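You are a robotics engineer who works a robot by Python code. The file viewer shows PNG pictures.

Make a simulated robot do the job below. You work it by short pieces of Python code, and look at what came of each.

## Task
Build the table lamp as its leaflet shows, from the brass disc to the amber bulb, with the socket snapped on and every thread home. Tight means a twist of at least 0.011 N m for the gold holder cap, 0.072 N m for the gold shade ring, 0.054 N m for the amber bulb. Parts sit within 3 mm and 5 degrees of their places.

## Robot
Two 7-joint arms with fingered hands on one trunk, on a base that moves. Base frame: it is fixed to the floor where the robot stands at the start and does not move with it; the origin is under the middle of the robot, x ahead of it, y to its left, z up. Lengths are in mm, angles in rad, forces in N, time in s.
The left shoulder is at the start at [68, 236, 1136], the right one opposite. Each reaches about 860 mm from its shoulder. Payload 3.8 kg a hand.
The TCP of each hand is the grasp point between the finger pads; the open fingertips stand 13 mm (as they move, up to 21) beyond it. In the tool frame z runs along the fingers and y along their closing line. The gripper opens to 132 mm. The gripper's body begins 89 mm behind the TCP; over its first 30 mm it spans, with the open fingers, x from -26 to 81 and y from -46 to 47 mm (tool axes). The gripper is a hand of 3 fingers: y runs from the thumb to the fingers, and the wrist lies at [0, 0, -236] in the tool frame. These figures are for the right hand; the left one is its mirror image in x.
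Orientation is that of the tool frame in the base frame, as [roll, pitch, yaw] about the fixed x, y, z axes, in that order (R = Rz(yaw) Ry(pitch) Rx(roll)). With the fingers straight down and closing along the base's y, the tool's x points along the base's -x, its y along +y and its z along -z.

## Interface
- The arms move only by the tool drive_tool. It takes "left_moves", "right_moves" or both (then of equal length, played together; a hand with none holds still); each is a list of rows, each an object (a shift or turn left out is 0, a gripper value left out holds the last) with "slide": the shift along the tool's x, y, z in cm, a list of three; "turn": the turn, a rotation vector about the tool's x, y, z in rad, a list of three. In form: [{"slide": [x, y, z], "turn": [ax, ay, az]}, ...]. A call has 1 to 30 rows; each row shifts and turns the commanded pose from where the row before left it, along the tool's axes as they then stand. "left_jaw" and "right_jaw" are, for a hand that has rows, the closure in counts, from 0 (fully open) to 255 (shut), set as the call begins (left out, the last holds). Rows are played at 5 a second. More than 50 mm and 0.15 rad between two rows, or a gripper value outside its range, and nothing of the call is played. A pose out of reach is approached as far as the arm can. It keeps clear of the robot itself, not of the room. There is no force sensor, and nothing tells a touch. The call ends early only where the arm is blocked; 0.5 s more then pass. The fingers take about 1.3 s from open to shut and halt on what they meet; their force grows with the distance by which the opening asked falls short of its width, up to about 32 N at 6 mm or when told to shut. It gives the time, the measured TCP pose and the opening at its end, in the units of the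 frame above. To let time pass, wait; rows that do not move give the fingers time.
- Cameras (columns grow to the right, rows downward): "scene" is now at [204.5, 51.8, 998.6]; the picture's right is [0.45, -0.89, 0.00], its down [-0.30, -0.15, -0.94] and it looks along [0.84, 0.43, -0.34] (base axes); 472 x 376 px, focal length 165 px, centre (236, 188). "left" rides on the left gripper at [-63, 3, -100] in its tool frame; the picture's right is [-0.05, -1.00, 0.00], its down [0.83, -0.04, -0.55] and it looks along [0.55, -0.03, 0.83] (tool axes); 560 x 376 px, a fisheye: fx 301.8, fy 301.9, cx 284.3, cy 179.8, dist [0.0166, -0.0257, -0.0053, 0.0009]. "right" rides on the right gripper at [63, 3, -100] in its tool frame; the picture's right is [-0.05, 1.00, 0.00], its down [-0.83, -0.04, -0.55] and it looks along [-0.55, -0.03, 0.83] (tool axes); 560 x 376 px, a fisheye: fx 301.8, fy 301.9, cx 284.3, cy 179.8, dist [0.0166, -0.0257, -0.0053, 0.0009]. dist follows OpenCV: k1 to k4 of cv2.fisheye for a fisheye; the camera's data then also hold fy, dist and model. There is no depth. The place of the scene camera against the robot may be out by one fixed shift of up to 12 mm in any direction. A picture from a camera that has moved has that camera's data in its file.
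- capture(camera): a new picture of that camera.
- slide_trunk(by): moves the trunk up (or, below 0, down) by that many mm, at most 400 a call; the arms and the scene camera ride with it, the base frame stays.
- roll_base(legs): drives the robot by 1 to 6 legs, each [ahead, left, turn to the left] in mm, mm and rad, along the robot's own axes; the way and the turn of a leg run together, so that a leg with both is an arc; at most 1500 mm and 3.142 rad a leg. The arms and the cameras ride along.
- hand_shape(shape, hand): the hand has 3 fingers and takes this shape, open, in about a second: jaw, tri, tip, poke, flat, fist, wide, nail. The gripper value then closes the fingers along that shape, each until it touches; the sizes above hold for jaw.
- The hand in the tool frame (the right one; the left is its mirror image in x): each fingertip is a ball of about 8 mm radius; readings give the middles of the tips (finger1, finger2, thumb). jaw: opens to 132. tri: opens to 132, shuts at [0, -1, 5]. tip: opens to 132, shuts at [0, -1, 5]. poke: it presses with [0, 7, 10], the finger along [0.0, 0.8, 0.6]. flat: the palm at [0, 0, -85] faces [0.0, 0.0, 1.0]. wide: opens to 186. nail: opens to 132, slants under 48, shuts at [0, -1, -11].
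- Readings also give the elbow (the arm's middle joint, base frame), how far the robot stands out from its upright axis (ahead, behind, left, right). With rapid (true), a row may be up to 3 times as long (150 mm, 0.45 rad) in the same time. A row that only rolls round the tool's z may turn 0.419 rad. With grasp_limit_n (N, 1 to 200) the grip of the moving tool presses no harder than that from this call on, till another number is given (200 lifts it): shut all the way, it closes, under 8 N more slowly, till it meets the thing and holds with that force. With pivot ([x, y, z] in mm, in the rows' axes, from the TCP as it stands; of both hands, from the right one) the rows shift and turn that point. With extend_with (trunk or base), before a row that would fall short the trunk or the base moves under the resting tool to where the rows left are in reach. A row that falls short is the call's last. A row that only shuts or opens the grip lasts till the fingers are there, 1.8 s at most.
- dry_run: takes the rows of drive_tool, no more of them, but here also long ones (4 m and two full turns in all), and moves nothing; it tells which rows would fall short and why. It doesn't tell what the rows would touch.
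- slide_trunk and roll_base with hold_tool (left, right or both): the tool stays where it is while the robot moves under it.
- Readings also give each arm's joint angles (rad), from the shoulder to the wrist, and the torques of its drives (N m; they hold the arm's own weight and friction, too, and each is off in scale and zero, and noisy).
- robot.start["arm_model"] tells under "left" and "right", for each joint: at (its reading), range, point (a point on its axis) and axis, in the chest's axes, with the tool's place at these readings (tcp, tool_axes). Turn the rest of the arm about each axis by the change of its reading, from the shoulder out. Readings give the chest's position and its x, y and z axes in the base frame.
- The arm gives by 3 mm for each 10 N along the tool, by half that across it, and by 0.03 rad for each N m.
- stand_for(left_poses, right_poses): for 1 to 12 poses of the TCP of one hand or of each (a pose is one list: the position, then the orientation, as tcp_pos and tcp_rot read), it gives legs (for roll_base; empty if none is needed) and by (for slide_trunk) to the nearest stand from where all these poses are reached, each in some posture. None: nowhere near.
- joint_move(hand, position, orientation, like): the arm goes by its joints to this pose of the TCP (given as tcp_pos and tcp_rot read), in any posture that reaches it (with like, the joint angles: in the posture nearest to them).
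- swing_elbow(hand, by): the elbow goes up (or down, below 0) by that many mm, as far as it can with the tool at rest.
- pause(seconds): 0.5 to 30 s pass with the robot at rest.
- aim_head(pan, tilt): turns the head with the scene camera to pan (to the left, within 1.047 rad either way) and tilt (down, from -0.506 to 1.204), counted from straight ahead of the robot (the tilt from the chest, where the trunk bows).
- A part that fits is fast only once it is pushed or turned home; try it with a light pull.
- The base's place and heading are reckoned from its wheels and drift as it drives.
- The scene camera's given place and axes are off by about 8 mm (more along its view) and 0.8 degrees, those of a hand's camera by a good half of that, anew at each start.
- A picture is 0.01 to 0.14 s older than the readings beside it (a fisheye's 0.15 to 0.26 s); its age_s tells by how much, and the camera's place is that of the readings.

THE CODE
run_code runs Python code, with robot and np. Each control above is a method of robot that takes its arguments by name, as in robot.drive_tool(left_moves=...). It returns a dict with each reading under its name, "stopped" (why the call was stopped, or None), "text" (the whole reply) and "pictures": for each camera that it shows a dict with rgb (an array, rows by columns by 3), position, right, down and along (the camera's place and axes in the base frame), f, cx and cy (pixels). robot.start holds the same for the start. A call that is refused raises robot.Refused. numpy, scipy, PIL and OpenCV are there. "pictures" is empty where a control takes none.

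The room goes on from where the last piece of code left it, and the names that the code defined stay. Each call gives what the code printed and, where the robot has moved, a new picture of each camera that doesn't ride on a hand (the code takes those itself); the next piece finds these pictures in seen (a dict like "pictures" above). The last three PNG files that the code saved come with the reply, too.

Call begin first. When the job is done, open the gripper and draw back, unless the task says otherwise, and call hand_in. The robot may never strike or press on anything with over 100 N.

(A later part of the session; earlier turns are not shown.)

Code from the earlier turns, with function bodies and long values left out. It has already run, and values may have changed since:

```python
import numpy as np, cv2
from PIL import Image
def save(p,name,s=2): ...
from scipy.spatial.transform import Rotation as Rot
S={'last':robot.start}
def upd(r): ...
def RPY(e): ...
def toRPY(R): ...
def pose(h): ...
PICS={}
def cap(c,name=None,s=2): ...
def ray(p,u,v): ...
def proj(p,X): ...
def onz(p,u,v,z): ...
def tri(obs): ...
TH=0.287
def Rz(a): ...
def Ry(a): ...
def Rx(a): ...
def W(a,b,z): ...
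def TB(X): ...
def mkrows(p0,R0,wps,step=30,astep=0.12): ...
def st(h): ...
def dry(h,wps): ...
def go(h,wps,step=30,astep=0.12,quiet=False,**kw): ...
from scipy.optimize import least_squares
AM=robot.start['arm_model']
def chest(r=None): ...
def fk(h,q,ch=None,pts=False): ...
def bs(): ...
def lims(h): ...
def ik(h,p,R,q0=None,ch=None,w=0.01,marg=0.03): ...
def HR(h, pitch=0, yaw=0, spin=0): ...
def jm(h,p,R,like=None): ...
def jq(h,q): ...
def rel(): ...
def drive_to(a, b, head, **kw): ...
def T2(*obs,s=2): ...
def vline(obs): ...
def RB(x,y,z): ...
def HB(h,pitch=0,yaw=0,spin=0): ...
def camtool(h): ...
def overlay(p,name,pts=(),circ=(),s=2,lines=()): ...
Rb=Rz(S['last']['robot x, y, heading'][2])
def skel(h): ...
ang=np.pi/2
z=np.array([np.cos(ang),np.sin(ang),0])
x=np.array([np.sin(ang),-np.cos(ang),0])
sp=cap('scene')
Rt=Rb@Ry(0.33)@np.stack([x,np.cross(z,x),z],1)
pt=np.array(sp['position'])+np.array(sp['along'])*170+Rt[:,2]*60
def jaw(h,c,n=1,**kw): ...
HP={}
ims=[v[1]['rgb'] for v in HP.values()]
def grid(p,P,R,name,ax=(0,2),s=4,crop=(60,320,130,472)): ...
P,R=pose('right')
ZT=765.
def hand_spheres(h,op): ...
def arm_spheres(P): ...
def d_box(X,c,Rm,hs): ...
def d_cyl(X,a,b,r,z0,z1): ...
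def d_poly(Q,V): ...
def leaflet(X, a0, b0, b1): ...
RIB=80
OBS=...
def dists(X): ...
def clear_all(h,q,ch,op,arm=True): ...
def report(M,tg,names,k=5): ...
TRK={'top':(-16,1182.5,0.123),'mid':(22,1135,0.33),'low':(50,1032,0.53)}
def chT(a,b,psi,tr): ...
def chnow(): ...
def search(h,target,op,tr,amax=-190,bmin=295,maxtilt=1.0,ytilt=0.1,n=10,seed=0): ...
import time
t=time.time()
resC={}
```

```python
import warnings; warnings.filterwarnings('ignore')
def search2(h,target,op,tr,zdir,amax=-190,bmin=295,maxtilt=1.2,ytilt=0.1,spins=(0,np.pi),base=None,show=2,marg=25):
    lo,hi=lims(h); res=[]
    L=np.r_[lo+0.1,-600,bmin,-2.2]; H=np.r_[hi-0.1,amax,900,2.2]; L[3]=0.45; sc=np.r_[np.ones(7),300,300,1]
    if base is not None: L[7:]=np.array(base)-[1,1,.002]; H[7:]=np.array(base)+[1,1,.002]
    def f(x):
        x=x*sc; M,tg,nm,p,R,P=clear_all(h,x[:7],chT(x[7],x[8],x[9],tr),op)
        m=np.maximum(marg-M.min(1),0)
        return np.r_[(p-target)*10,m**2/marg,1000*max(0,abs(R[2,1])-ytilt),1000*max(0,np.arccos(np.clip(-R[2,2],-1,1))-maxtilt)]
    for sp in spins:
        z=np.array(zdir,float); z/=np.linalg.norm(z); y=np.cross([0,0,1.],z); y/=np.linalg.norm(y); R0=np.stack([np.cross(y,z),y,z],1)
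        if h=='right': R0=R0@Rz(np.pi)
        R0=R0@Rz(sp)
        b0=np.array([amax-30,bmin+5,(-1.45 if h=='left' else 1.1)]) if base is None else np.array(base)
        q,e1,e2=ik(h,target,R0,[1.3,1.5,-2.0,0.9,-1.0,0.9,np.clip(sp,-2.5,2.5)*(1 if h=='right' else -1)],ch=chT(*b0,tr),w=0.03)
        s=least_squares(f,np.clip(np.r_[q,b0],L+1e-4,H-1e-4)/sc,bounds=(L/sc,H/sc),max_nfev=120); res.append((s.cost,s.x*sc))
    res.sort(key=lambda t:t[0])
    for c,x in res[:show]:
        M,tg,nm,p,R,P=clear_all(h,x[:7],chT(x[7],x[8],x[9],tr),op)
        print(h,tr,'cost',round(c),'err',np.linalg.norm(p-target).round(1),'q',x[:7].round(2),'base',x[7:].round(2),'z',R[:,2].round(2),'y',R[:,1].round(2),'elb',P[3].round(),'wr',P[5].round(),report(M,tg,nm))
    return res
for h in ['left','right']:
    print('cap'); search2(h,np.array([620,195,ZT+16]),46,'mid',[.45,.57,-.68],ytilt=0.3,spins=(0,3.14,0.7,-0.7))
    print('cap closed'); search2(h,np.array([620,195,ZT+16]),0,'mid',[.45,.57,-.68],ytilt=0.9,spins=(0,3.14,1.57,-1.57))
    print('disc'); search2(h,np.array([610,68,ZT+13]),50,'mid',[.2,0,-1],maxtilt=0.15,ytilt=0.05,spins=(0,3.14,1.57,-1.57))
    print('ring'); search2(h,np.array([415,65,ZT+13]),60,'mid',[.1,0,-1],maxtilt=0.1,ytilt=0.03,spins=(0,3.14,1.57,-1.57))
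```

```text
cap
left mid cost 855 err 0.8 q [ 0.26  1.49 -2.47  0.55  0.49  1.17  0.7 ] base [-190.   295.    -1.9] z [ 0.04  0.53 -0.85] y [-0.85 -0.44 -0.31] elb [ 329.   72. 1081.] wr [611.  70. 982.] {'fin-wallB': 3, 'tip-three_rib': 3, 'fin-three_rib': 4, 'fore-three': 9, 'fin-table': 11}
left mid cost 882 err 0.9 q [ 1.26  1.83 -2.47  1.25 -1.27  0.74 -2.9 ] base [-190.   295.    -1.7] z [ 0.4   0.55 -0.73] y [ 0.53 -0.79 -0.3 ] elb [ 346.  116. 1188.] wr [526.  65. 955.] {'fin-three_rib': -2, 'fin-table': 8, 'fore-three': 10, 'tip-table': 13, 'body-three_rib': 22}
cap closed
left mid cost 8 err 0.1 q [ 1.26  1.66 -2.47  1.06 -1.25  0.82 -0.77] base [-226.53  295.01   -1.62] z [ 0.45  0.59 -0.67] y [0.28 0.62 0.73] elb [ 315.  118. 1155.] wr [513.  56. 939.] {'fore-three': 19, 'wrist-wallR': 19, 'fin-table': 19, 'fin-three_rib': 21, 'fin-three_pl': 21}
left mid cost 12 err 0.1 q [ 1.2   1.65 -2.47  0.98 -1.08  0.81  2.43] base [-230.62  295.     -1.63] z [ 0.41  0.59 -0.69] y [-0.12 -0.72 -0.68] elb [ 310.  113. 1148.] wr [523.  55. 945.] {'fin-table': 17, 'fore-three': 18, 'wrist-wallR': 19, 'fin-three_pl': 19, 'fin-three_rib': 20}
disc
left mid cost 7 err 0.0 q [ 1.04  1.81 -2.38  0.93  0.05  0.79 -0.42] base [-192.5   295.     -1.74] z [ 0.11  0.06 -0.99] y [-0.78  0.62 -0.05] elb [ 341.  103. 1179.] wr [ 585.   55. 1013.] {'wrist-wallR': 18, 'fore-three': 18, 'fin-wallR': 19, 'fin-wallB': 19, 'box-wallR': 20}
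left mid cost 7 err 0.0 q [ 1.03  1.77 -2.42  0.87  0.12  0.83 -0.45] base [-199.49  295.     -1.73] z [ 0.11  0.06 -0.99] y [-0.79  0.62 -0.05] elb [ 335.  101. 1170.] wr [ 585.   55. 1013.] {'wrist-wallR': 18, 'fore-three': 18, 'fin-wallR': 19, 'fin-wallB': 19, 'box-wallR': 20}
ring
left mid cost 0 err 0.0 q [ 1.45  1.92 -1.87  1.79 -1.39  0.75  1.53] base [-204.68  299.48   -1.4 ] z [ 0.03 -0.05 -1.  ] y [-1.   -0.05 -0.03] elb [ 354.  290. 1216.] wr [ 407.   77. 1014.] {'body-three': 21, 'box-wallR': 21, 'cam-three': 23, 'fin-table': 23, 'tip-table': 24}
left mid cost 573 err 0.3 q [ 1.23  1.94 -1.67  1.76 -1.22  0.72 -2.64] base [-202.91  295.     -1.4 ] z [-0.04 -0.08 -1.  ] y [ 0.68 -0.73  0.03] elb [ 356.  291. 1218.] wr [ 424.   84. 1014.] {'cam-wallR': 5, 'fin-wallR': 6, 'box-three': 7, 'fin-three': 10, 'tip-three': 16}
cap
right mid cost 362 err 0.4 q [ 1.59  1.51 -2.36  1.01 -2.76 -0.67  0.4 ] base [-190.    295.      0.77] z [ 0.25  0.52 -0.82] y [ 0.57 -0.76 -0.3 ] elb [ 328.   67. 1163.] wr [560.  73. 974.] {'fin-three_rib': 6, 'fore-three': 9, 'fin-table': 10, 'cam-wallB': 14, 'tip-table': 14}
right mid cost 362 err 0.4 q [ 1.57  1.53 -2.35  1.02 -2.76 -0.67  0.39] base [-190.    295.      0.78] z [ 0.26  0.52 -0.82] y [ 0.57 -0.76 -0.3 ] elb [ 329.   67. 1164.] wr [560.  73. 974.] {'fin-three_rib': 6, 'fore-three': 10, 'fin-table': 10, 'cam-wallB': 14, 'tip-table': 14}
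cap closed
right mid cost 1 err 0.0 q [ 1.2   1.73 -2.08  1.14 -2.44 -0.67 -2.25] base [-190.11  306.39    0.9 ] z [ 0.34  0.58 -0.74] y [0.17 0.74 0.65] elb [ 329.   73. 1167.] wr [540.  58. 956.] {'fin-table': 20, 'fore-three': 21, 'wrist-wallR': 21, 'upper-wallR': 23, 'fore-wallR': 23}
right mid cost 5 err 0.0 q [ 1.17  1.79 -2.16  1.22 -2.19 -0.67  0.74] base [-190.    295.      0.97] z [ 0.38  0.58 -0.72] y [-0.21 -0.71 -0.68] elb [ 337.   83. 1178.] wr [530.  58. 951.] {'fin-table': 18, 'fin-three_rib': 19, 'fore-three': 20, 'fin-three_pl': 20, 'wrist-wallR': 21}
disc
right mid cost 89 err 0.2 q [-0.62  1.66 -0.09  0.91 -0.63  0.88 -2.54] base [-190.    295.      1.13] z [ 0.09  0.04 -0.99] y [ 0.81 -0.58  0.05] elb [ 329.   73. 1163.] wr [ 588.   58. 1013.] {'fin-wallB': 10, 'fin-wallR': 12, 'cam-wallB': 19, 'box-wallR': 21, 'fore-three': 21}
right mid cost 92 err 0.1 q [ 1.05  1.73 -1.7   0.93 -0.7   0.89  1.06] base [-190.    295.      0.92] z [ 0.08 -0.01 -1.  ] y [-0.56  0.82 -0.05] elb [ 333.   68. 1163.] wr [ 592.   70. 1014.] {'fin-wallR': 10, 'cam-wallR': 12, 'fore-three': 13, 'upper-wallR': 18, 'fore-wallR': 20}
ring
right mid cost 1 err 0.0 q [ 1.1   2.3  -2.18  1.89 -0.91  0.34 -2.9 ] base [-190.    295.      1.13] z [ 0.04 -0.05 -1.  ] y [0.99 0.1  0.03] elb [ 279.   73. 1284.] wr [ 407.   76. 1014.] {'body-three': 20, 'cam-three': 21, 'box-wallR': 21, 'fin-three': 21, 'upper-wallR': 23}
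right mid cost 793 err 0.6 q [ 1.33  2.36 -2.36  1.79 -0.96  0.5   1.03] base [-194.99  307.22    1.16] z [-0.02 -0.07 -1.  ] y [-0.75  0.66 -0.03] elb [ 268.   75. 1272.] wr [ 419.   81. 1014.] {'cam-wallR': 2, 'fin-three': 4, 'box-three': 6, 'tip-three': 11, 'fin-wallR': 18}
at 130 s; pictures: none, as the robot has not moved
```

```python
jaw('right',100)
Rb=Rz(S['last']['robot x, y, heading'][2])
pr_=RB(130,-430,720); Rr_=HB('right',0.3,-0.3)
q,e1,e2=ik('right',pr_,Rr_,[0.0,0.6,-0.5,1.5,-1.0,0.5,0]); print(q,e1,e2)
wr=[(RB(400,-330,900),HB('right',0.9,0.5)),(pr_,Rr_)]
dry('right',wr)
pl_=RB(80,680,1150); Rl_=HB('left',0.8,1.5)
q,e1,e2=ik('left',pl_,Rl_); print(q,e1,e2)
wl=[(RB(330,560,1180),HB('left',0.6,0.8)),(pl_,Rl_)]
dry('left',wl)
```

```text
[-0.915  0.932  0.237  2.475 -2.642  0.896 -0.785] 0.007739198528366726 6.838389345375029e-05
right hand would fall short: row 8, 9 (row 8: joint 1, 4, 5 at its end (1 is at the shoulder); short by 53.0 mm and 0.157 rad; another posture of the arm reaches the last pose; with extend_with the robot looks for a place from which the rows are in reach)
right fingertips at the last pose, as now bent (base frame): [[-159.0, -69.0, 720.0], [-181.0, -69.0, 712.0], [-169.0, 28.0, 717.0]]
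[ 1.948  2.536 -1.279  1.927 -1.938  1.977 -0.371] 73.38533575891306 0.26307363675852574
left hand would fall short: row 3, 4 (row 3: joint 2, 6 at its end (1 is at the shoulder); short by 12.0 mm and 0.035 rad; another posture of the arm reaches the last pose; with extend_with the robot looks for a place from which the rows are in reach)
left fingertips at the last pose, as now bent (base frame): [[-610.0, 1022.0, 1155.0], [-607.0, 1006.0, 1138.0], [-463.0, 1046.0, 1147.0]]
at 131 s; pictures: scene
```

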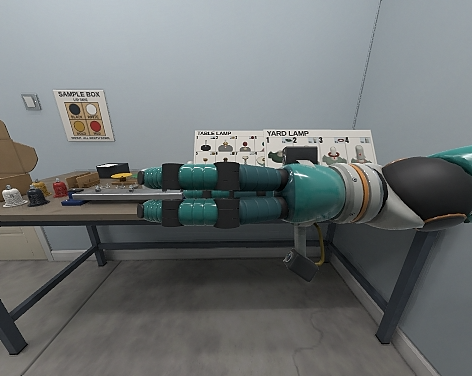

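```python
def inrobot(X):
    x,y,h=S['last']['robot x, y, heading']; return Rz(-h)@(np.array(X)-[x,y,0])
def qnow(h): return np.array(S['last'][h+'_joint angles'])
def showq(h,q):
    p,R,P=fk(h,q,pts=True); hd=S['last']['robot x, y, heading'][2]
    print(np.round(q,2),'tcp',inrobot(p).round(),'z',(Rz(-hd)@R)[:,2].round(2),'y',(Rz(-hd)@R)[:,1].round(2),'elb',inrobot(P[3]).round(),'wr',inrobot(P[5]).round())
qL=np.array([1.25,1.85,-2.2,1.35,-0.3,0.3,-0.8]); qR=np.array([0.3,0.8,-0.5,0.9,0.0,0.3,-0.6])
for h,qt in [('left',qL),('right',qR)]:
    for t in np.linspace(0,1,5): showq(h,qnow(h)*(1-t)+qt*t)
```

```text
[ 2.35  1.57 -1.24  2.03 -1.25  1.72 -0.55] tcp [ 434.  254. 1198.] z [ 0.39  0.   -0.92] y [0. 1. 0.] elb [ 201.  490. 1297.] wr [ 342.  254. 1416.]
[ 2.07  1.64 -1.48  1.86 -1.01  1.37 -0.61] tcp [ 469.  270. 1065.] z [ 0.09 -0.33 -0.94] y [-0.28  0.9  -0.34] elb [ 198.  510. 1255.] wr [ 448.  348. 1287.]
[ 1.8   1.71 -1.72  1.69 -0.77  1.01 -0.68] tcp [488. 350. 929.] z [ 0.12 -0.51 -0.85] y [-0.72  0.55 -0.43] elb [ 179.  529. 1220.] wr [ 459.  471. 1130.]
[ 1.52  1.78 -1.96  1.52 -0.54  0.66 -0.74] tcp [436. 521. 791.] z [ 0.29 -0.33 -0.9 ] y [-0.94  0.07 -0.33] elb [ 148.  543. 1199.] wr [ 368.  599. 1004.]
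[ 1.25  1.85 -2.2   1.35 -0.3   0.3  -0.8 ] tcp [256. 746. 728.] z [ 0.21  0.17 -0.96] y [-0.92 -0.3  -0.25] elb [ 112.  552. 1194.] wr [207. 705. 956.]
[ 1.29  1.04 -1.4   2.06  0.49  0.36 -0.62] tcp [381.  57. 954.] z [-0.  1. -0.] y [-0.95 -0.    0.33] elb [ 296. -449. 1052.] wr [ 382. -180.  954.]
[ 1.04  0.98 -1.17  1.77  0.37  0.34 -0.62] tcp [500.  -2. 881.] z [ 0.31  0.95 -0.04] y [-0.91  0.31  0.29] elb [ 263. -454.  995.] wr [ 427. -227.  890.]
[ 0.8   0.92 -0.95  1.48  0.25  0.33 -0.61] tcp [ 578. -123.  775.] z [ 0.6   0.78 -0.16] y [-0.73  0.62  0.27] elb [ 214. -458.  946.] wr [ 435. -308.  813.]
[ 0.55  0.86 -0.72  1.19  0.12  0.31 -0.61] tcp [ 573. -296.  644.] z [ 0.79  0.49 -0.36] y [-0.44  0.87  0.22] elb [ 152. -461.  910.] wr [ 385. -412.  729.]
[ 0.3  0.8 -0.5  0.9  0.   0.3 -0.6] tcp [ 451. -489.  518.] z [ 0.79  0.13 -0.61] y [-0.09  0.99  0.09] elb [  80. -460.  889.] wr [ 265. -519.  661.]
at 131 s; pictures: none, as the robot has not moved
```

```python
qR=np.array([-0.25,0.65,-0.3,0.8,0.0,0.2,-0.6]); showq('right',qR)
for qL in [[2.0,1.9,-1.9,1.3,-0.5,1.0,-0.6],[2.0,2.0,-2.0,1.1,-0.3,1.1,-0.6],[1.9,2.0,-2.1,1.0,-0.1,1.1,-0.5],[1.7,2.1,-1.9,1.0,-0.2,1.1,-0.5]]:
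    showq('left',np.array(qL))
```

```text
[-0.25  0.65 -0.3   0.8   0.    0.2  -0.6 ] tcp [  21. -579.  406.] z [ 0.35 -0.18 -0.92] y [ 0.36  0.93 -0.05] elb [ -95. -432.  901.] wr [ -63. -536.  623.]
[ 2.   1.9 -1.9  1.3 -0.5  1.  -0.6] tcp [ 536.  540. 1036.] z [ 0.57 -0.43 -0.69] y [-0.79 -0.08 -0.6 ] elb [ 121.  541. 1232.] wr [ 400.  642. 1200.]
[ 2.   2.  -2.   1.1 -0.3  1.1 -0.6] tcp [ 485.  638. 1050.] z [ 0.69 -0.38 -0.62] y [-0.73 -0.39 -0.57] elb [  88.  546. 1227.] wr [ 323.  729. 1197.]
[ 1.9  2.  -2.1  1.  -0.1  1.1 -0.5] tcp [ 454.  687. 1021.] z [ 0.72 -0.32 -0.61] y [-0.64 -0.64 -0.42] elb [  85.  547. 1224.] wr [ 284.  763. 1166.]
[ 1.7  2.1 -1.9  1.  -0.2  1.1 -0.5] tcp [ 402.  734. 1032.] z [ 0.71 -0.2  -0.67] y [-0.61 -0.64 -0.46] elb [  54.  545. 1234.] wr [ 233.  780. 1192.]
at 131 s; pictures: none, as the robot has not moved
```

```python
def HT(h,pitch=0,yaw=0,spin=0): return Rz(-TH)@HR(h,pitch,yaw,spin)
ch0=chT(-200,310,-1.6,'mid')
for pit in (0.6,0.9):
  for q0 in ([1.7,2.1,-1.9,1.0,-0.2,1.1,-0.5],[1.7,2.1,-2.3,1.0,-1.2,1.1,-0.5]):
    q,e1,e2=ik('left',np.array([450,240,1150.]),HT('left',pit,-0.1),q0,ch=ch0,marg=0.15); M,tg,nm,p,R,P=clear_all('left',q,ch0,60)
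    print(pit,q,e1,e2,P[3].round(),P[5].round(),report(M,tg,nm))
```

```text
0.6 [ 1.501  2.416 -1.188  1.53  -1.573  1.857 -0.496] 128.37298640657608 0.40833791574140094 [ 309.  330. 1285.] [ 443.   70. 1350.] {'wrist-wallR': 33, 'fore-wallR': 47, 'ring-wallR': 54, 'fin-wallR': 55, 'body-wallR': 57}
0.6 [ 1.502  2.416 -1.188  1.531 -1.574  1.857 -0.496] 128.3762279423047 0.4083124277707112 [ 309.  330. 1285.] [ 443.   70. 1350.] {'wrist-wallR': 33, 'fore-wallR': 47, 'ring-wallR': 54, 'fin-wallR': 55, 'body-wallR': 57}
0.9 [ 1.356  2.416 -1.261  2.179 -1.979  1.857  0.27 ] 133.52091271290342 0.4687547853193471 [ 304.  321. 1298.] [ 295.   33. 1217.] {'wrist-wallR': -4, 'fore-wallR': 11, 'ring-wallR': 21, 'body-wallR': 32, 'fin-wallR': 38}
0.9 [ 1.355  2.416 -1.261  2.179 -1.979  1.857  0.271] 133.51101303719489 0.46882511246900493 [ 304.  321. 1298.] [ 295.   33. 1217.] {'wrist-wallR': -4, 'fore-wallR': 11, 'ring-wallR': 21, 'body-wallR': 32, 'fin-wallR': 38}
at 131 s; pictures: none, as the robot has not moved
```

```python
from scipy.spatial.transform import Slerp
def jac(h,q,ch):
    m=AM[h]; cp,cR=ch; R=np.eye(3); t=np.zeros(3); P=[];A=[]
    for i in range(7):
        pt=np.array(m['point'][i]); ax=np.array(m['axis'][i]); ax=ax/np.linalg.norm(ax)
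        P.append(cp+cR@(R@pt+t)); A.append(cR@R@ax)
        Ri=cv2.Rodrigues(ax*(q[i]-m['at'][i]))[0]; t=R@(pt-Ri@pt)+t; R=R@Ri
    p=cp+cR@(R@np.array(m['tcp'])+t); Rt=cR@R@np.array(m['tool_axes']).T
    return p,Rt,np.stack([np.r_[np.cross(A[i],p-P[i])/1000,A[i]] for i in range(7)],1)
def step_ik(h,q,p1,R1,ch):
    q=np.array(q,float); lo,hi=lims(h)
    for it in range(12):
        p,R,J=jac(h,q,ch); e=np.r_[(p1-p)/1000,Rot.from_matrix(R1@R.T).as_rotvec()]
        if np.linalg.norm(e)<1e-4: break
        free=np.ones(7)
        for _ in range(3):
            Jf=J*free; dq=Jf.T@np.linalg.solve(Jf@Jf.T+1e-5*np.eye(6),e); dq*=min(1,0.3/np.abs(dq).max())
            bad=((q+dq>hi-0.005)|(q+dq<lo+0.005))&(free>0)
            if not bad.any(): break
            free[bad]=0
        q=np.clip(q+dq,lo,hi)
    return q,np.linalg.norm(e[:3])*1000,np.linalg.norm(e[3:])
def interp(p0,R0,p1,R1,step=15,astep=0.06):
    rv=Rot.from_matrix(R0.T@R1).as_rotvec(); n=max(1,int(np.ceil(max(np.linalg.norm(p1-p0)/step,np.linalg.norm(rv)/astep))))
    return [(p0+(p1-p0)*i/n,R0@Rot.from_rotvec(rv*i/n).as_matrix()) for i in range(1,n+1)]
c0=chT(0,0,0,'mid')
for h,qa,qb in [('left',[1.855,2.445,-1.557,2.065,-1.738,0.597,-1.019],[1.841,1.765,-1.457,1.176,-1.475,0.681,-1.386]),('left',[1.841,1.765,-1.457,1.176,-1.475,0.681,-1.386],[2.133,1.295,-1.529,1.34,-1.852,1.134,-0.668]),('right',[1.861,0.867,-1.047,0.257,-1.99,0.698,-1.339],[1.756,1.442,-1.051,1.271,-1.904,1.255,-0.934]),('right',[1.756,1.442,-1.051,1.271,-1.904,1.255,-0.934],[2.04,1.513,-0.888,2.051,-1.401,1.773,-0.503]),('right',[2.04,1.513,-0.888,2.051,-1.401,1.773,-0.503],[1.091,1.248,-0.909,1.37,-0.112,1.408,-1.789])]:
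    q=np.array(qa)
    for p,R in interp(*fk(h,qa,c0),*fk(h,qb,c0)): q,e1,e2=step_ik(h,q,p,R,c0)
    print(q.round(2),np.round(qb,2),(fk(h,q,c0,True)[2][3]-fk(h,qb,c0,True)[2][3]).round())
```

```text
[ 1.89  1.77 -1.52  1.18 -1.47  0.67 -1.39] [ 1.84  1.76 -1.46  1.18 -1.48  0.68 -1.39] [-0. -1.  2.]
[ 2.08  1.29 -1.45  1.34 -1.88  1.16 -0.68] [ 2.13  1.3  -1.53  1.34 -1.85  1.13 -0.67] [ 2.  2. -8.]
[ 1.76  1.44 -1.06  1.27 -1.9   1.25 -0.93] [ 1.76  1.44 -1.05  1.27 -1.9   1.25 -0.93] [-0.  0.  1.]
[ 2.03  1.51 -0.87  2.05 -1.4   1.78 -0.5 ] [ 2.04  1.51 -0.89  2.05 -1.4   1.77 -0.5 ] [ 1.  0. -1.]
[ 1.09  1.25 -0.91  1.37 -0.11  1.41 -1.79] [ 1.09  1.25 -0.91  1.37 -0.11  1.41 -1.79] [ 0. -0.  0.]
at 131 s; pictures: none, as the robot has not moved
```

```python
def poseT(h):
    p,R=pose(h); return TB(p),Rz(-TH)@R
def sim(h,wps,op,q=None,ch=None,verbose=True,start=None):
    ch=ch or chnow(); q=qnow(h) if q is None else np.array(q,float); p0,R0=start or fk(h,q,ch); lo,hi=lims(h); worst=1e9; ok=True
    for p1,R1 in wps:
        p1=np.array(p1,float); best=(1e9,None); em=0
        for p,R in interp(p0,R0,p1,R1):
            q,e1,e2=step_ik(h,q,p,R,ch); em=max(em,e1+e2*100)
            M,tg,nm,_,_,P=clear_all(h,q,ch,op)
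            if M.min()<best[0]: best=(M.min(),report(M,tg,nm,4))
        worst=min(worst,best[0]); ok&=em<2
        if verbose: print(' ->',p1.round(),'err',round(em,1),'q',q.round(2),'lim',np.minimum(q-lo,hi-q).min().round(2),'elb',P[3].round(),best[1])
        p0,R0=p1,R1
    return ok,worst,q
ch0=chT(-200,310,-1.6,'mid')
for pT,pit,yaw in [([560,150,1100],0.1,-0.1),([520,140,1060],0.2,-0.2),([400,130,980],0.0,0),([430,130,980],0.4,-0.2)]:
  for sp in (0,1.57,-1.57):
    q,e1,e2=ik('left',np.array(pT,float),HT('left',pit,yaw,sp),[1.4,1.9,-2.0,1.0,-0.5,1.1,-0.5+sp],ch=ch0,marg=0.15); M,tg,nm,p,R,P=clear_all('left',q,ch0,60)
    print(pT,sp,q.round(2),round(e1),P[3].round(),P[5].round(),report(M,tg,nm,3))
```

```text
[560, 150, 1100] 0 [ 1.85  2.42 -1.43  1.21 -1.45  1.8  -0.86] 0 [ 325.  340. 1240.] [ 537.  152. 1335.] {'cam-wallB': 40, 'tip-three': 57, 'fin-three': 66}
[560, 150, 1100] 1.57 [-1.    2.42 -1.68  0.94  1.34  1.82  2.76] 15 [ 289.  104. 1257.] [ 571.  159. 1341.] {'fin-wallB': 35, 'upper-wallR': 54, 'tip-three': 58}
[560, 150, 1100] -1.57 [ 1.85  2.42 -1.43  1.21 -1.45  1.8   0.71] 0 [ 325.  340. 1240.] [ 537.  152. 1335.] {'tip-three': 51, 'fin-wallB': 55, 'fin-three': 60}
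[520, 140, 1060] 0 [ 2.06  2.42 -1.57  1.41 -1.58  1.85 -0.77] 22 [ 333.  338. 1212.] [ 504.  110. 1301.] {'tip-three': 23, 'fin-three': 32, 'tip-three_rib': 49}
[520, 140, 1060] 1.57 [-0.17  2.42 -1.47  1.07  0.5   1.4   2.85] 42 [ 276.  162. 1329.] [ 572.  161. 1290.] {'tip-three': 11, 'fin-three': 21, 'fin-wallB': 45}
[520, 140, 1060] -1.57 [ 2.06  2.42 -1.57  1.4  -1.58  1.85  0.8 ] 22 [ 333.  338. 1212.] [ 504.  110. 1301.] {'tip-three': 33, 'fin-three': 42, 'tip-three_rib': 63}
[400, 130, 980] 0 [ 1.51  2.42 -1.57  1.79 -1.14  1.48 -0.31] 30 [ 314.  332. 1274.] [ 428.   64. 1206.] {'fin-wallR': 26, 'wrist-wallR': 28, 'body-wallR': 37}
[400, 130, 980] 1.57 [-0.12  2.42 -1.39  1.53  0.54  1.24  2.85] 63 [ 275.  165. 1331.] [ 523.  186. 1165.] {'fin-three': -10, 'tip-three': -5, 'body-three': 2}
[400, 130, 980] -1.57 [ 1.51  2.42 -1.57  1.79 -1.14  1.48  1.26] 30 [ 314.  332. 1274.] [ 428.   65. 1206.] {'wrist-wallR': 28, 'fin-three': 32, 'tip-three': 32}
[430, 130, 980] 0 [ 1.57  2.42 -1.57  2.09 -1.66  1.45 -0.06] 42 [ 316.  335. 1267.] [ 343.   49. 1183.] {'wrist-wallR': 12, 'fin-wallR': 13, 'body-wallR': 23}
[430, 130, 980] 1.57 [ 0.28  2.42 -1.47  1.63  0.26  0.76  2.85] 92 [ 278.  214. 1345.] [ 501.  170. 1151.] {'body-three': -17, 'fin-three': -12, 'tip-three': -7}
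[430, 130, 980] -1.57 [ 1.57  2.42 -1.57  2.09 -1.66  1.45  1.51] 42 [ 316.  335. 1267.] [ 343.   49. 1183.] {'wrist-wallR': 12, 'box-wallR': 20, 'ring-wallR': 27}
at 131 s; pictures: none, as the robot has not moved
```

```python
ch0=chT(-200,310,-1.35,'mid')
qH,e1,e2=ik('left',np.array([550,180,1110.]),HT('left',0.15,-0.1),[1.7,2.0,-1.7,1.0,-1.0,1.5,-0.7],ch=ch0,marg=0.15); M,tg,nm,p,R,P=clear_all('left',qH,ch0,60)
print(qH,e1,P[3],P[5],report(M,tg,nm))
for t in np.linspace(0,1,4): showq('left',qnow('left')*(1-t)+qH*t)
def jpath(h,qt,n=3):
    q0=qnow(h)
    for t in np.linspace(0,1,n+1)[1:]: r=jq(h,q0*(1-t)+qt*t)
jpath('left',qH,2)
jpath('right',qR,3); bs()
```

```text
[ 1.736  2.184 -1.263  1.339 -1.411  1.757 -0.728] 0.0025964458482229304 [ 331.073  401.106 1252.556] [ 514.829  183.474 1343.742] {'cam-wallB': 56, 'tip-three': 64, 'fin-three': 73, 'tip-three_rib': 83, 'upper-yard': 89}
[ 2.35  1.57 -1.24  2.03 -1.25  1.72 -0.55] tcp [ 434.  254. 1198.] z [ 0.39  0.   -0.92] y [0. 1. 0.] elb [ 201.  490. 1297.] wr [ 342.  254. 1416.]
[ 2.14  1.78 -1.25  1.8  -1.3   1.73 -0.61] tcp [ 459.  397. 1166.] z [ 0.29  0.01 -0.96] y [-0.38  0.92 -0.11] elb [ 154.  524. 1263.] wr [ 390.  394. 1392.]
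[ 1.94  1.98 -1.26  1.57 -1.36  1.75 -0.67] tcp [ 415.  557. 1128.] z [ 0.19  0.06 -0.98] y [-0.73  0.68 -0.09] elb [  93.  540. 1247.] wr [ 371.  542. 1359.]
[ 1.74  2.18 -1.26  1.34 -1.41  1.76 -0.73] tcp [ 295.  700. 1111.] z [ 0.05  0.14 -0.99] y [-0.95  0.32 -0.  ] elb [  30.  536. 1253.] wr [ 283.  667. 1345.]
left tcp [-126.3  938.  1145.9] tab [-277.346 1279.86  1145.9  ] rpy [-3.028  0.219 -2.222] w 131.9 q [ 2.084  1.88  -1.299  1.684 -1.328  1.74  -0.644] elb [-597. 1339. 1252.] stop None t 132.3
left tcp [-335.  1109.  1112.6] tab [-429.104 1502.943 1112.6  ] rpy [-3.139  0.146 -1.608] w 131.9 q [ 1.653  2.192 -1.215  1.337 -1.377  1.737 -0.737] elb [-695. 1338. 1257.] stop None t 133.9
right tcp [ 90.5 442.9 777.9] tab [-209.565  743.64   777.9  ] rpy [ 1.867  1.124 -3.101] w 79.1 q [ 0.771  0.911 -1.025  1.634  0.309  0.311 -0.6  ] elb [-515.  348.  940.] stop None t 135.6
right tcp [ 86.5 175.9 530.2] tab [-288.983  488.693  530.2  ] rpy [ 2.529  0.857 -3.1  ] w 79.1 q [ 0.265  0.789 -0.675  1.225  0.204  0.253 -0.637] elb [-653.  345.  882.] stop None t 137.5
right tcp [-233.3 -194.3  406. ] tab [-700.497  224.163  406.   ] rpy [-3.097  0.405  3.074] w 79.1 q [-0.244  0.661 -0.335  0.791  0.08   0.211 -0.646] elb [-812.  368.  901.] stop None t 139.2
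base tab [-721.546  801.433] head 0.004 chest [-698.861  800.577 1135.1  ] bow 0.33 out [373.0, 280.0, 771.0, 643.0] trunk [-431.0, 50.0] stop None
at 139 s; pictures: scene
```

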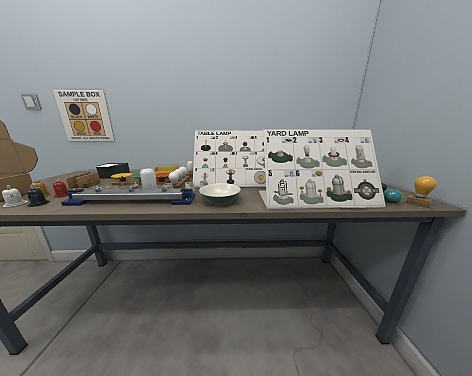

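```python
drive_to(-500,700,-1.35)
drive_to(-400,420,-1.35)
r=upd(robot.aim_head(pan=0.6,tilt=0.25)); print(r['head pan, tilt'])
st('left'); cap('left','l9')
```

```text
base tab [-489.876  694.374] head -1.371 chest [-486.627  681.008 1135.9  ] bow 0.329 out [373.0, 280.0, 771.0, 643.0] trunk [-432.0, 50.0] stop None
base tab [-405.085  420.677] head -1.352 chest [-397.197  402.187 1134.8  ] bow 0.33 out [373.0, 280.0, 771.0, 643.0] trunk [-431.0, 50.0] stop None
[0.599, 0.25]
left tcp [ 749.5  169.2 1111.6] tab [ 345.002  294.587 1111.6  ] rpy [-3.139  0.149 -2.957] w 131.9 q [ 1.655  2.194 -1.215  1.34  -1.377  1.737 -0.733] elb [ 126.  514. 1258.] stop None t 148.2
at 148 s; pictures: scene, l9.png
```

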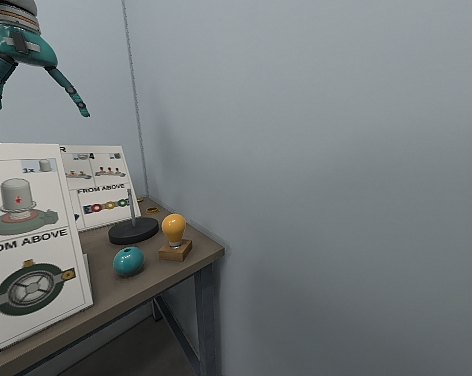

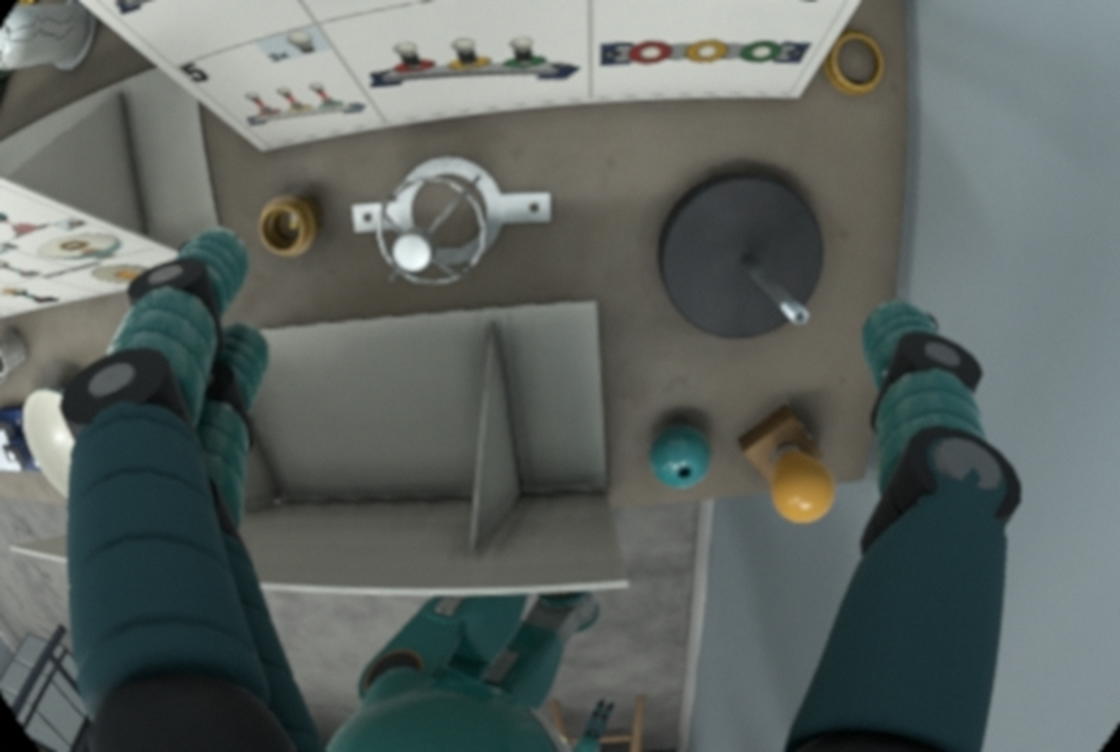

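```python
l9=PICS['l9']
def Z2(p,u,v,z,s=2): return TB(onz(p,(u+0.5)/s-0.5,(v+0.5)/s-0.5,z))
for n,(u,v,z) in dict(ring=(856,63,772),threeBR=(799,97,765),threeBL=(262,150,765),plateBR=(597,302,767),ribback=(493,322,767),ribfoot=(519,494,767),plateFR=(608,490,767),yardTR=(627,583,1032),corner=(862,478,765),edgeR=(905,150,765),base=(742,256,788),sock=(286,227,810),teal=(681,456,790)).items():
    print(n,Z2(l9,u,v,z))
for z in (900,930,960,990): print('ribtop',Z2(l9,473,550,z))
```

```text
ring [419.794  67.369 772.   ]
threeBR [389.024 113.553 765.   ]
threeBL [375.737 536.055 765.   ]
plateBR [227.549 275.402 767.   ]
ribback [215.098 359.997 767.   ]
ribfoot [ 40.534 354.585 767.   ]
plateFR [ 40.648 270.515 767.   ]
yardTR [ 192.544  276.081 1032.   ]
corner [ 26.776   7.192 765.   ]
edgeR [352.316  14.737 765.   ]
base [267.603 164.436 788.   ]
sock [317.581 502.107 810.   ]
teal [ 90.931 207.209 790.   ]
ribtop [ 93.121 375.034 900.   ]
ribtop [121.124 367.36  930.   ]
ribtop [149.126 359.687 960.   ]
ribtop [177.128 352.013 990.   ]
at 148 s; pictures: none, as the robot has not moved
```

```python
t0=S['last']['time_s']
drive_to(-300,320,-1.35); print(S['last']['time_s']-t0); t0=S['last']['time_s']; st('left')
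cap('left','l10')
```

```text
base tab [-293.081  320.785] head -1.348 chest [-293.411  300.238 1135.1  ] bow 0.33 out [374.0, 280.0, 771.0, 643.0] trunk [-432.0, 50.0] stop None
1.700000000000017
left tcp [ 880.7  100.8 1111.4] tab [ 451.473  191.846 1111.4  ] rpy [-3.139  0.149 -2.957] w 131.9 q [ 1.655  2.194 -1.215  1.34  -1.377  1.737 -0.733] elb [ 230.  416. 1257.] stop None t 149.9
at 150 s; pictures: scene, l10.png
```

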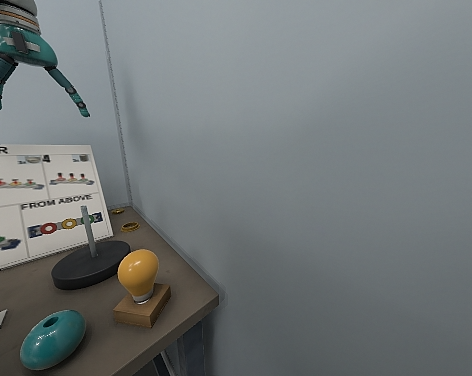

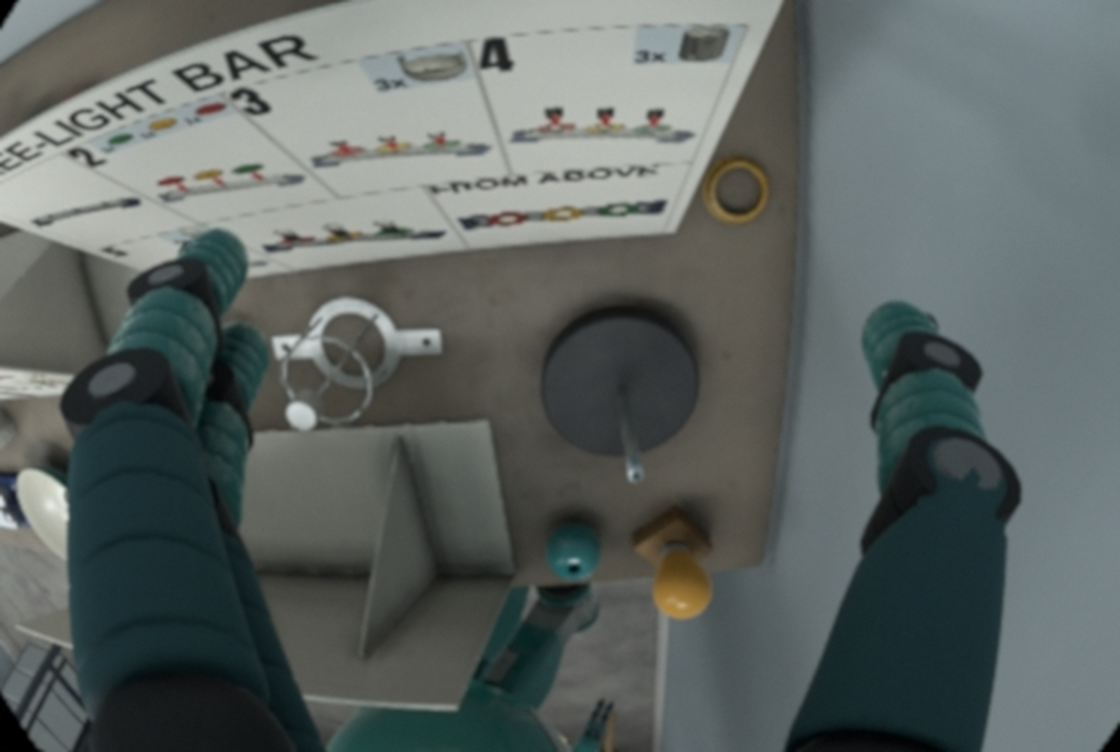

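```python
def toW(p,R): return W(*p),Rz(TH)@R
def opn(h): return max(S['last'][h+'_grip_width'],0)
def mv(h,wps,minc=12,op=None,step=25,astep=0.1,verbose=False,quiet=False,**kw):
    ok,worst,q=sim(h,wps,opn(h) if op is None else op,verbose=verbose,start=poseT(h))
    if not ok or worst<minc:
        print('NOT MOVED ok',ok,'worst',round(worst,1))
        if not verbose: sim(h,wps,opn(h) if op is None else op,start=poseT(h))
        raise RuntimeError('unsafe')
    r=go(h,[toW(np.array(p,float),R) for p,R in wps],step,astep,quiet=True,**kw)
    if not quiet:
        p,R=poseT(h); M,tg,nm,_,_,P=clear_all(h,qnow(h),chnow(),opn(h))
        print(h,'at',p.round(1),'err',(p-wps[-1][0]).round(1),Rot.from_matrix(R@wps[-1][1].T).as_rotvec().round(3),'w',r[h+'_grip_width'],'q',qnow(h).round(2),'dq',np.abs(q-qnow(h)).max().round(2),report(M,tg,nm,2),r['stopped'] or '')
    return r
jaw('left',60)
views=[([400,200,1040],HT('left',0.2,-0.1)),([330,170,1000],HT('left',0.2,-0.3,0)),([330,170,1000],HT('left',0.0,0,-1.2)),([280,170,1000],HT('left',0.0,0,-2.4)),([260,150,1000],HT('left',0.0,0,-3.0)),([330,170,1000],HT('left',0.0,0,-1.2)),([330,170,1000],HT('left',0.0,0,0)),([300,170,1000],HT('left',0.0,0,1.3))]
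sim('left',views,100)
```

```text
-> [ 400.  200. 1040.] err 0.0 q [ 1.65  2.37 -1.4   1.77 -1.36  1.47 -0.52] lim 0.2 elb [ 204.  464. 1262.] {'tip-three': 85, 'fin-three': 91, 'tip-three_rib': 103, 'fin-three_rib': 110}
 -> [ 330.  170. 1000.] err 0.0 q [ 1.66  2.39 -1.45  2.06 -1.4   1.35 -0.46] lim 0.18 elb [ 202.  470. 1261.] {'tip-three': 97, 'fin-three': 103, 'tip-three_rib': 110, 'fin-three_rib': 116}
 -> [ 330.  170. 1000.] err 0.0 q [ 1.57  2.31 -1.4   1.86 -1.19  1.43  0.89] lim 0.26 elb [ 214.  444. 1266.] {'tip-rod': 84, 'fin-rod': 93, 'tip-three': 101, 'fin-three': 104}
 -> [ 280.  170. 1000.] err 0.0 q [ 1.45  2.37 -1.29  2.05 -1.15  1.37  2.21] lim 0.2 elb [ 199.  454. 1284.] {'tip-rod': 82, 'fin-rod': 92, 'fin-yard': 109, 'tip-three': 113}
 -> [ 260.  150. 1000.] err 0.0 q [ 1.38  2.33 -1.19  2.08 -1.13  1.35  2.9 ] lim 0.1 elb [ 204.  439. 1288.] {'fin-wallR': 75, 'tip-wallR': 83, 'tip-rod': 92, 'fin-yard': 100}
 -> [ 330.  170. 1000.] err 0.0 q [ 1.56  2.31 -1.4   1.86 -1.19  1.43  0.89] lim 0.26 elb [ 213.  444. 1267.] {'fin-wallR': 76, 'tip-wallR': 83, 'tip-rod': 93, 'fin-rod': 102}
 -> [ 330.  170. 1000.] err 0.0 q [ 1.66  2.3  -1.46  1.86 -1.22  1.47 -0.3 ] lim 0.26 elb [ 217.  446. 1257.] {'tip-rod': 85, 'fin-rod': 94, 'tip-three': 102, 'fin-three': 105}
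 -> [ 300.  170. 1000.] err 0.0 q [ 1.77  2.33 -1.5   1.98 -1.25  1.5  -1.49] lim 0.24 elb [ 215.  457. 1247.] {'cam-wallR': 81, 'tip-rod': 83, 'fin-rod': 92, 'tip-three': 123}
at 151 s; pictures: scene
```

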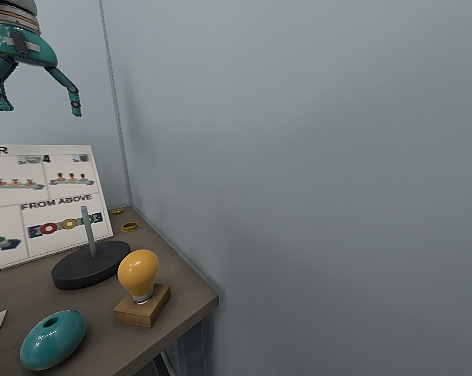

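```python
def snap(h,name=None,s=2,wait=True):
    if wait: upd(robot.pause(seconds=0.5))
    p=cap(h); 
    if h!='scene':
        p['P'],p['R']=pose(h); p['tips']=np.array(S['last'][h+'_fingertips']); p['h']=h
    if name: PICS[name]=p; save(p,name+'.png',s)
    return p
jaw('left',0)
CAL=[]
views=[([400,200,1040],HT('left',0.2,-0.1)),([330,170,1000],HT('left',0.2,-0.3,0)),([330,200,1000],HT('left',0.0,0,-1.2)),([280,190,1000],HT('left',0.0,0,-2.4)),([240,170,980],HT('left',0.0,0,-2.9)),([330,200,980],HT('left',0.2,0,-1.6)),([400,150,980],HT('left',0.3,-0.2,-0.3)),([300,170,1000],HT('left',0.0,0,1.3))]
for v in views:
    mv('left',[v]); p=snap('left'); CAL.append(p)
    print(p['R'].T@(np.array(p['position'])-p['P']))
def sheet(ps,name,cols=2,s=1.5):
    ims=[cv2.resize(np.ascontiguousarray(p['rgb'] if isinstance(p,dict) else p),None,fx=s,fy=s,interpolation=cv2.INTER_CUBIC) for p in ps]
    while len(ims)%cols: ims.append(np.zeros_like(ims[0]))
    Image.fromarray(np.vstack([np.hstack(ims[i:i+cols]) for i in range(0,len(ims),cols)])).save(name+'.png')
sheet(CAL[:4],'c0');sheet(CAL[4:],'c1')
```

```text
left at [ 399.   200.5 1038.3] err [-1.   0.5 -1.7] [-0.003 -0.003 -0.002] w 131.6 q [ 1.65  2.38 -1.41  1.79 -1.36  1.46 -0.51] dq 0.02 {'tip-three': 90, 'fin-three': 96} 
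[ -62.009    4.335 -101.27 ]
left at [ 331.   170.2 1002.9] err [1.  0.2 2.9] [-0.     0.004 -0.001] w 131.6 q [ 1.66  2.39 -1.45  2.05 -1.4   1.36 -0.46] dq 0.01 {'tip-wallR': 92, 'fin-wallR': 93} 
[-61.558   3.737 -99.834]
left at [329.  197.7 997.5] err [-1.  -2.3 -2.5] [-0.001 -0.007 -0.002] w 131.6 q [ 1.54  2.4  -1.42  1.91 -1.18  1.4   0.84] dq 0.02 {'tip-three': 87, 'tip-three_rib': 91} 
[ -63.196    3.279 -101.261]
left at [ 280.4  193.  1000.5] err [0.4 3.  0.5] [-0.003  0.001  0.005] w 131.6 q [ 1.4   2.45 -1.3   2.08 -1.11  1.32  2.15] dq 0.01 {'tip-rod': 88, 'cam-yard': 90} 
[ -63.266    3.46  -101.155]
left at [241.7 169.3 979.7] err [ 1.7 -0.7 -0.3] [ 0.004  0.001 -0.   ] w 131.6 q [ 1.31  2.4  -1.21  2.2  -1.13  1.24  2.82] dq 0.01 {'fin-yard': 78, 'tip-rod': 86} 
[ -64.489    2.581 -100.817]
left at [329.2 201.2 982.2] err [-0.8  1.2  2.2] [-0.002 -0.001  0.005] w 131.6 q [ 1.41  2.45 -1.38  2.11 -1.36  1.21  1.42] dq 0.01 {'tip-rod': 54, 'fin-rod': 63} 
[-63.132   3.807 -99.034]
left at [399.8 149.1 977.4] err [-0.2 -0.9 -2.6] [ 0.001 -0.002 -0.004] w 131.6 q [ 1.44  2.28 -1.4   1.88 -1.47  1.17 -0.11] dq 0.02 {'tip-wallR': 66, 'fin-wallR': 67} 
[ -63.778    2.39  -101.428]
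left at [ 300.5  170.  1001. ] err [ 0.5 -0.   1. ] [-0.002  0.005 -0.007] w 131.6 q [ 1.58  2.34 -1.39  1.98 -1.19  1.43 -1.52] dq 0.01 {'cam-wallR': 81, 'tip-rod': 87} 
[ -64.216    2.387 -101.351]
at 177 s; pictures: scene, c0.png, c1.png
```

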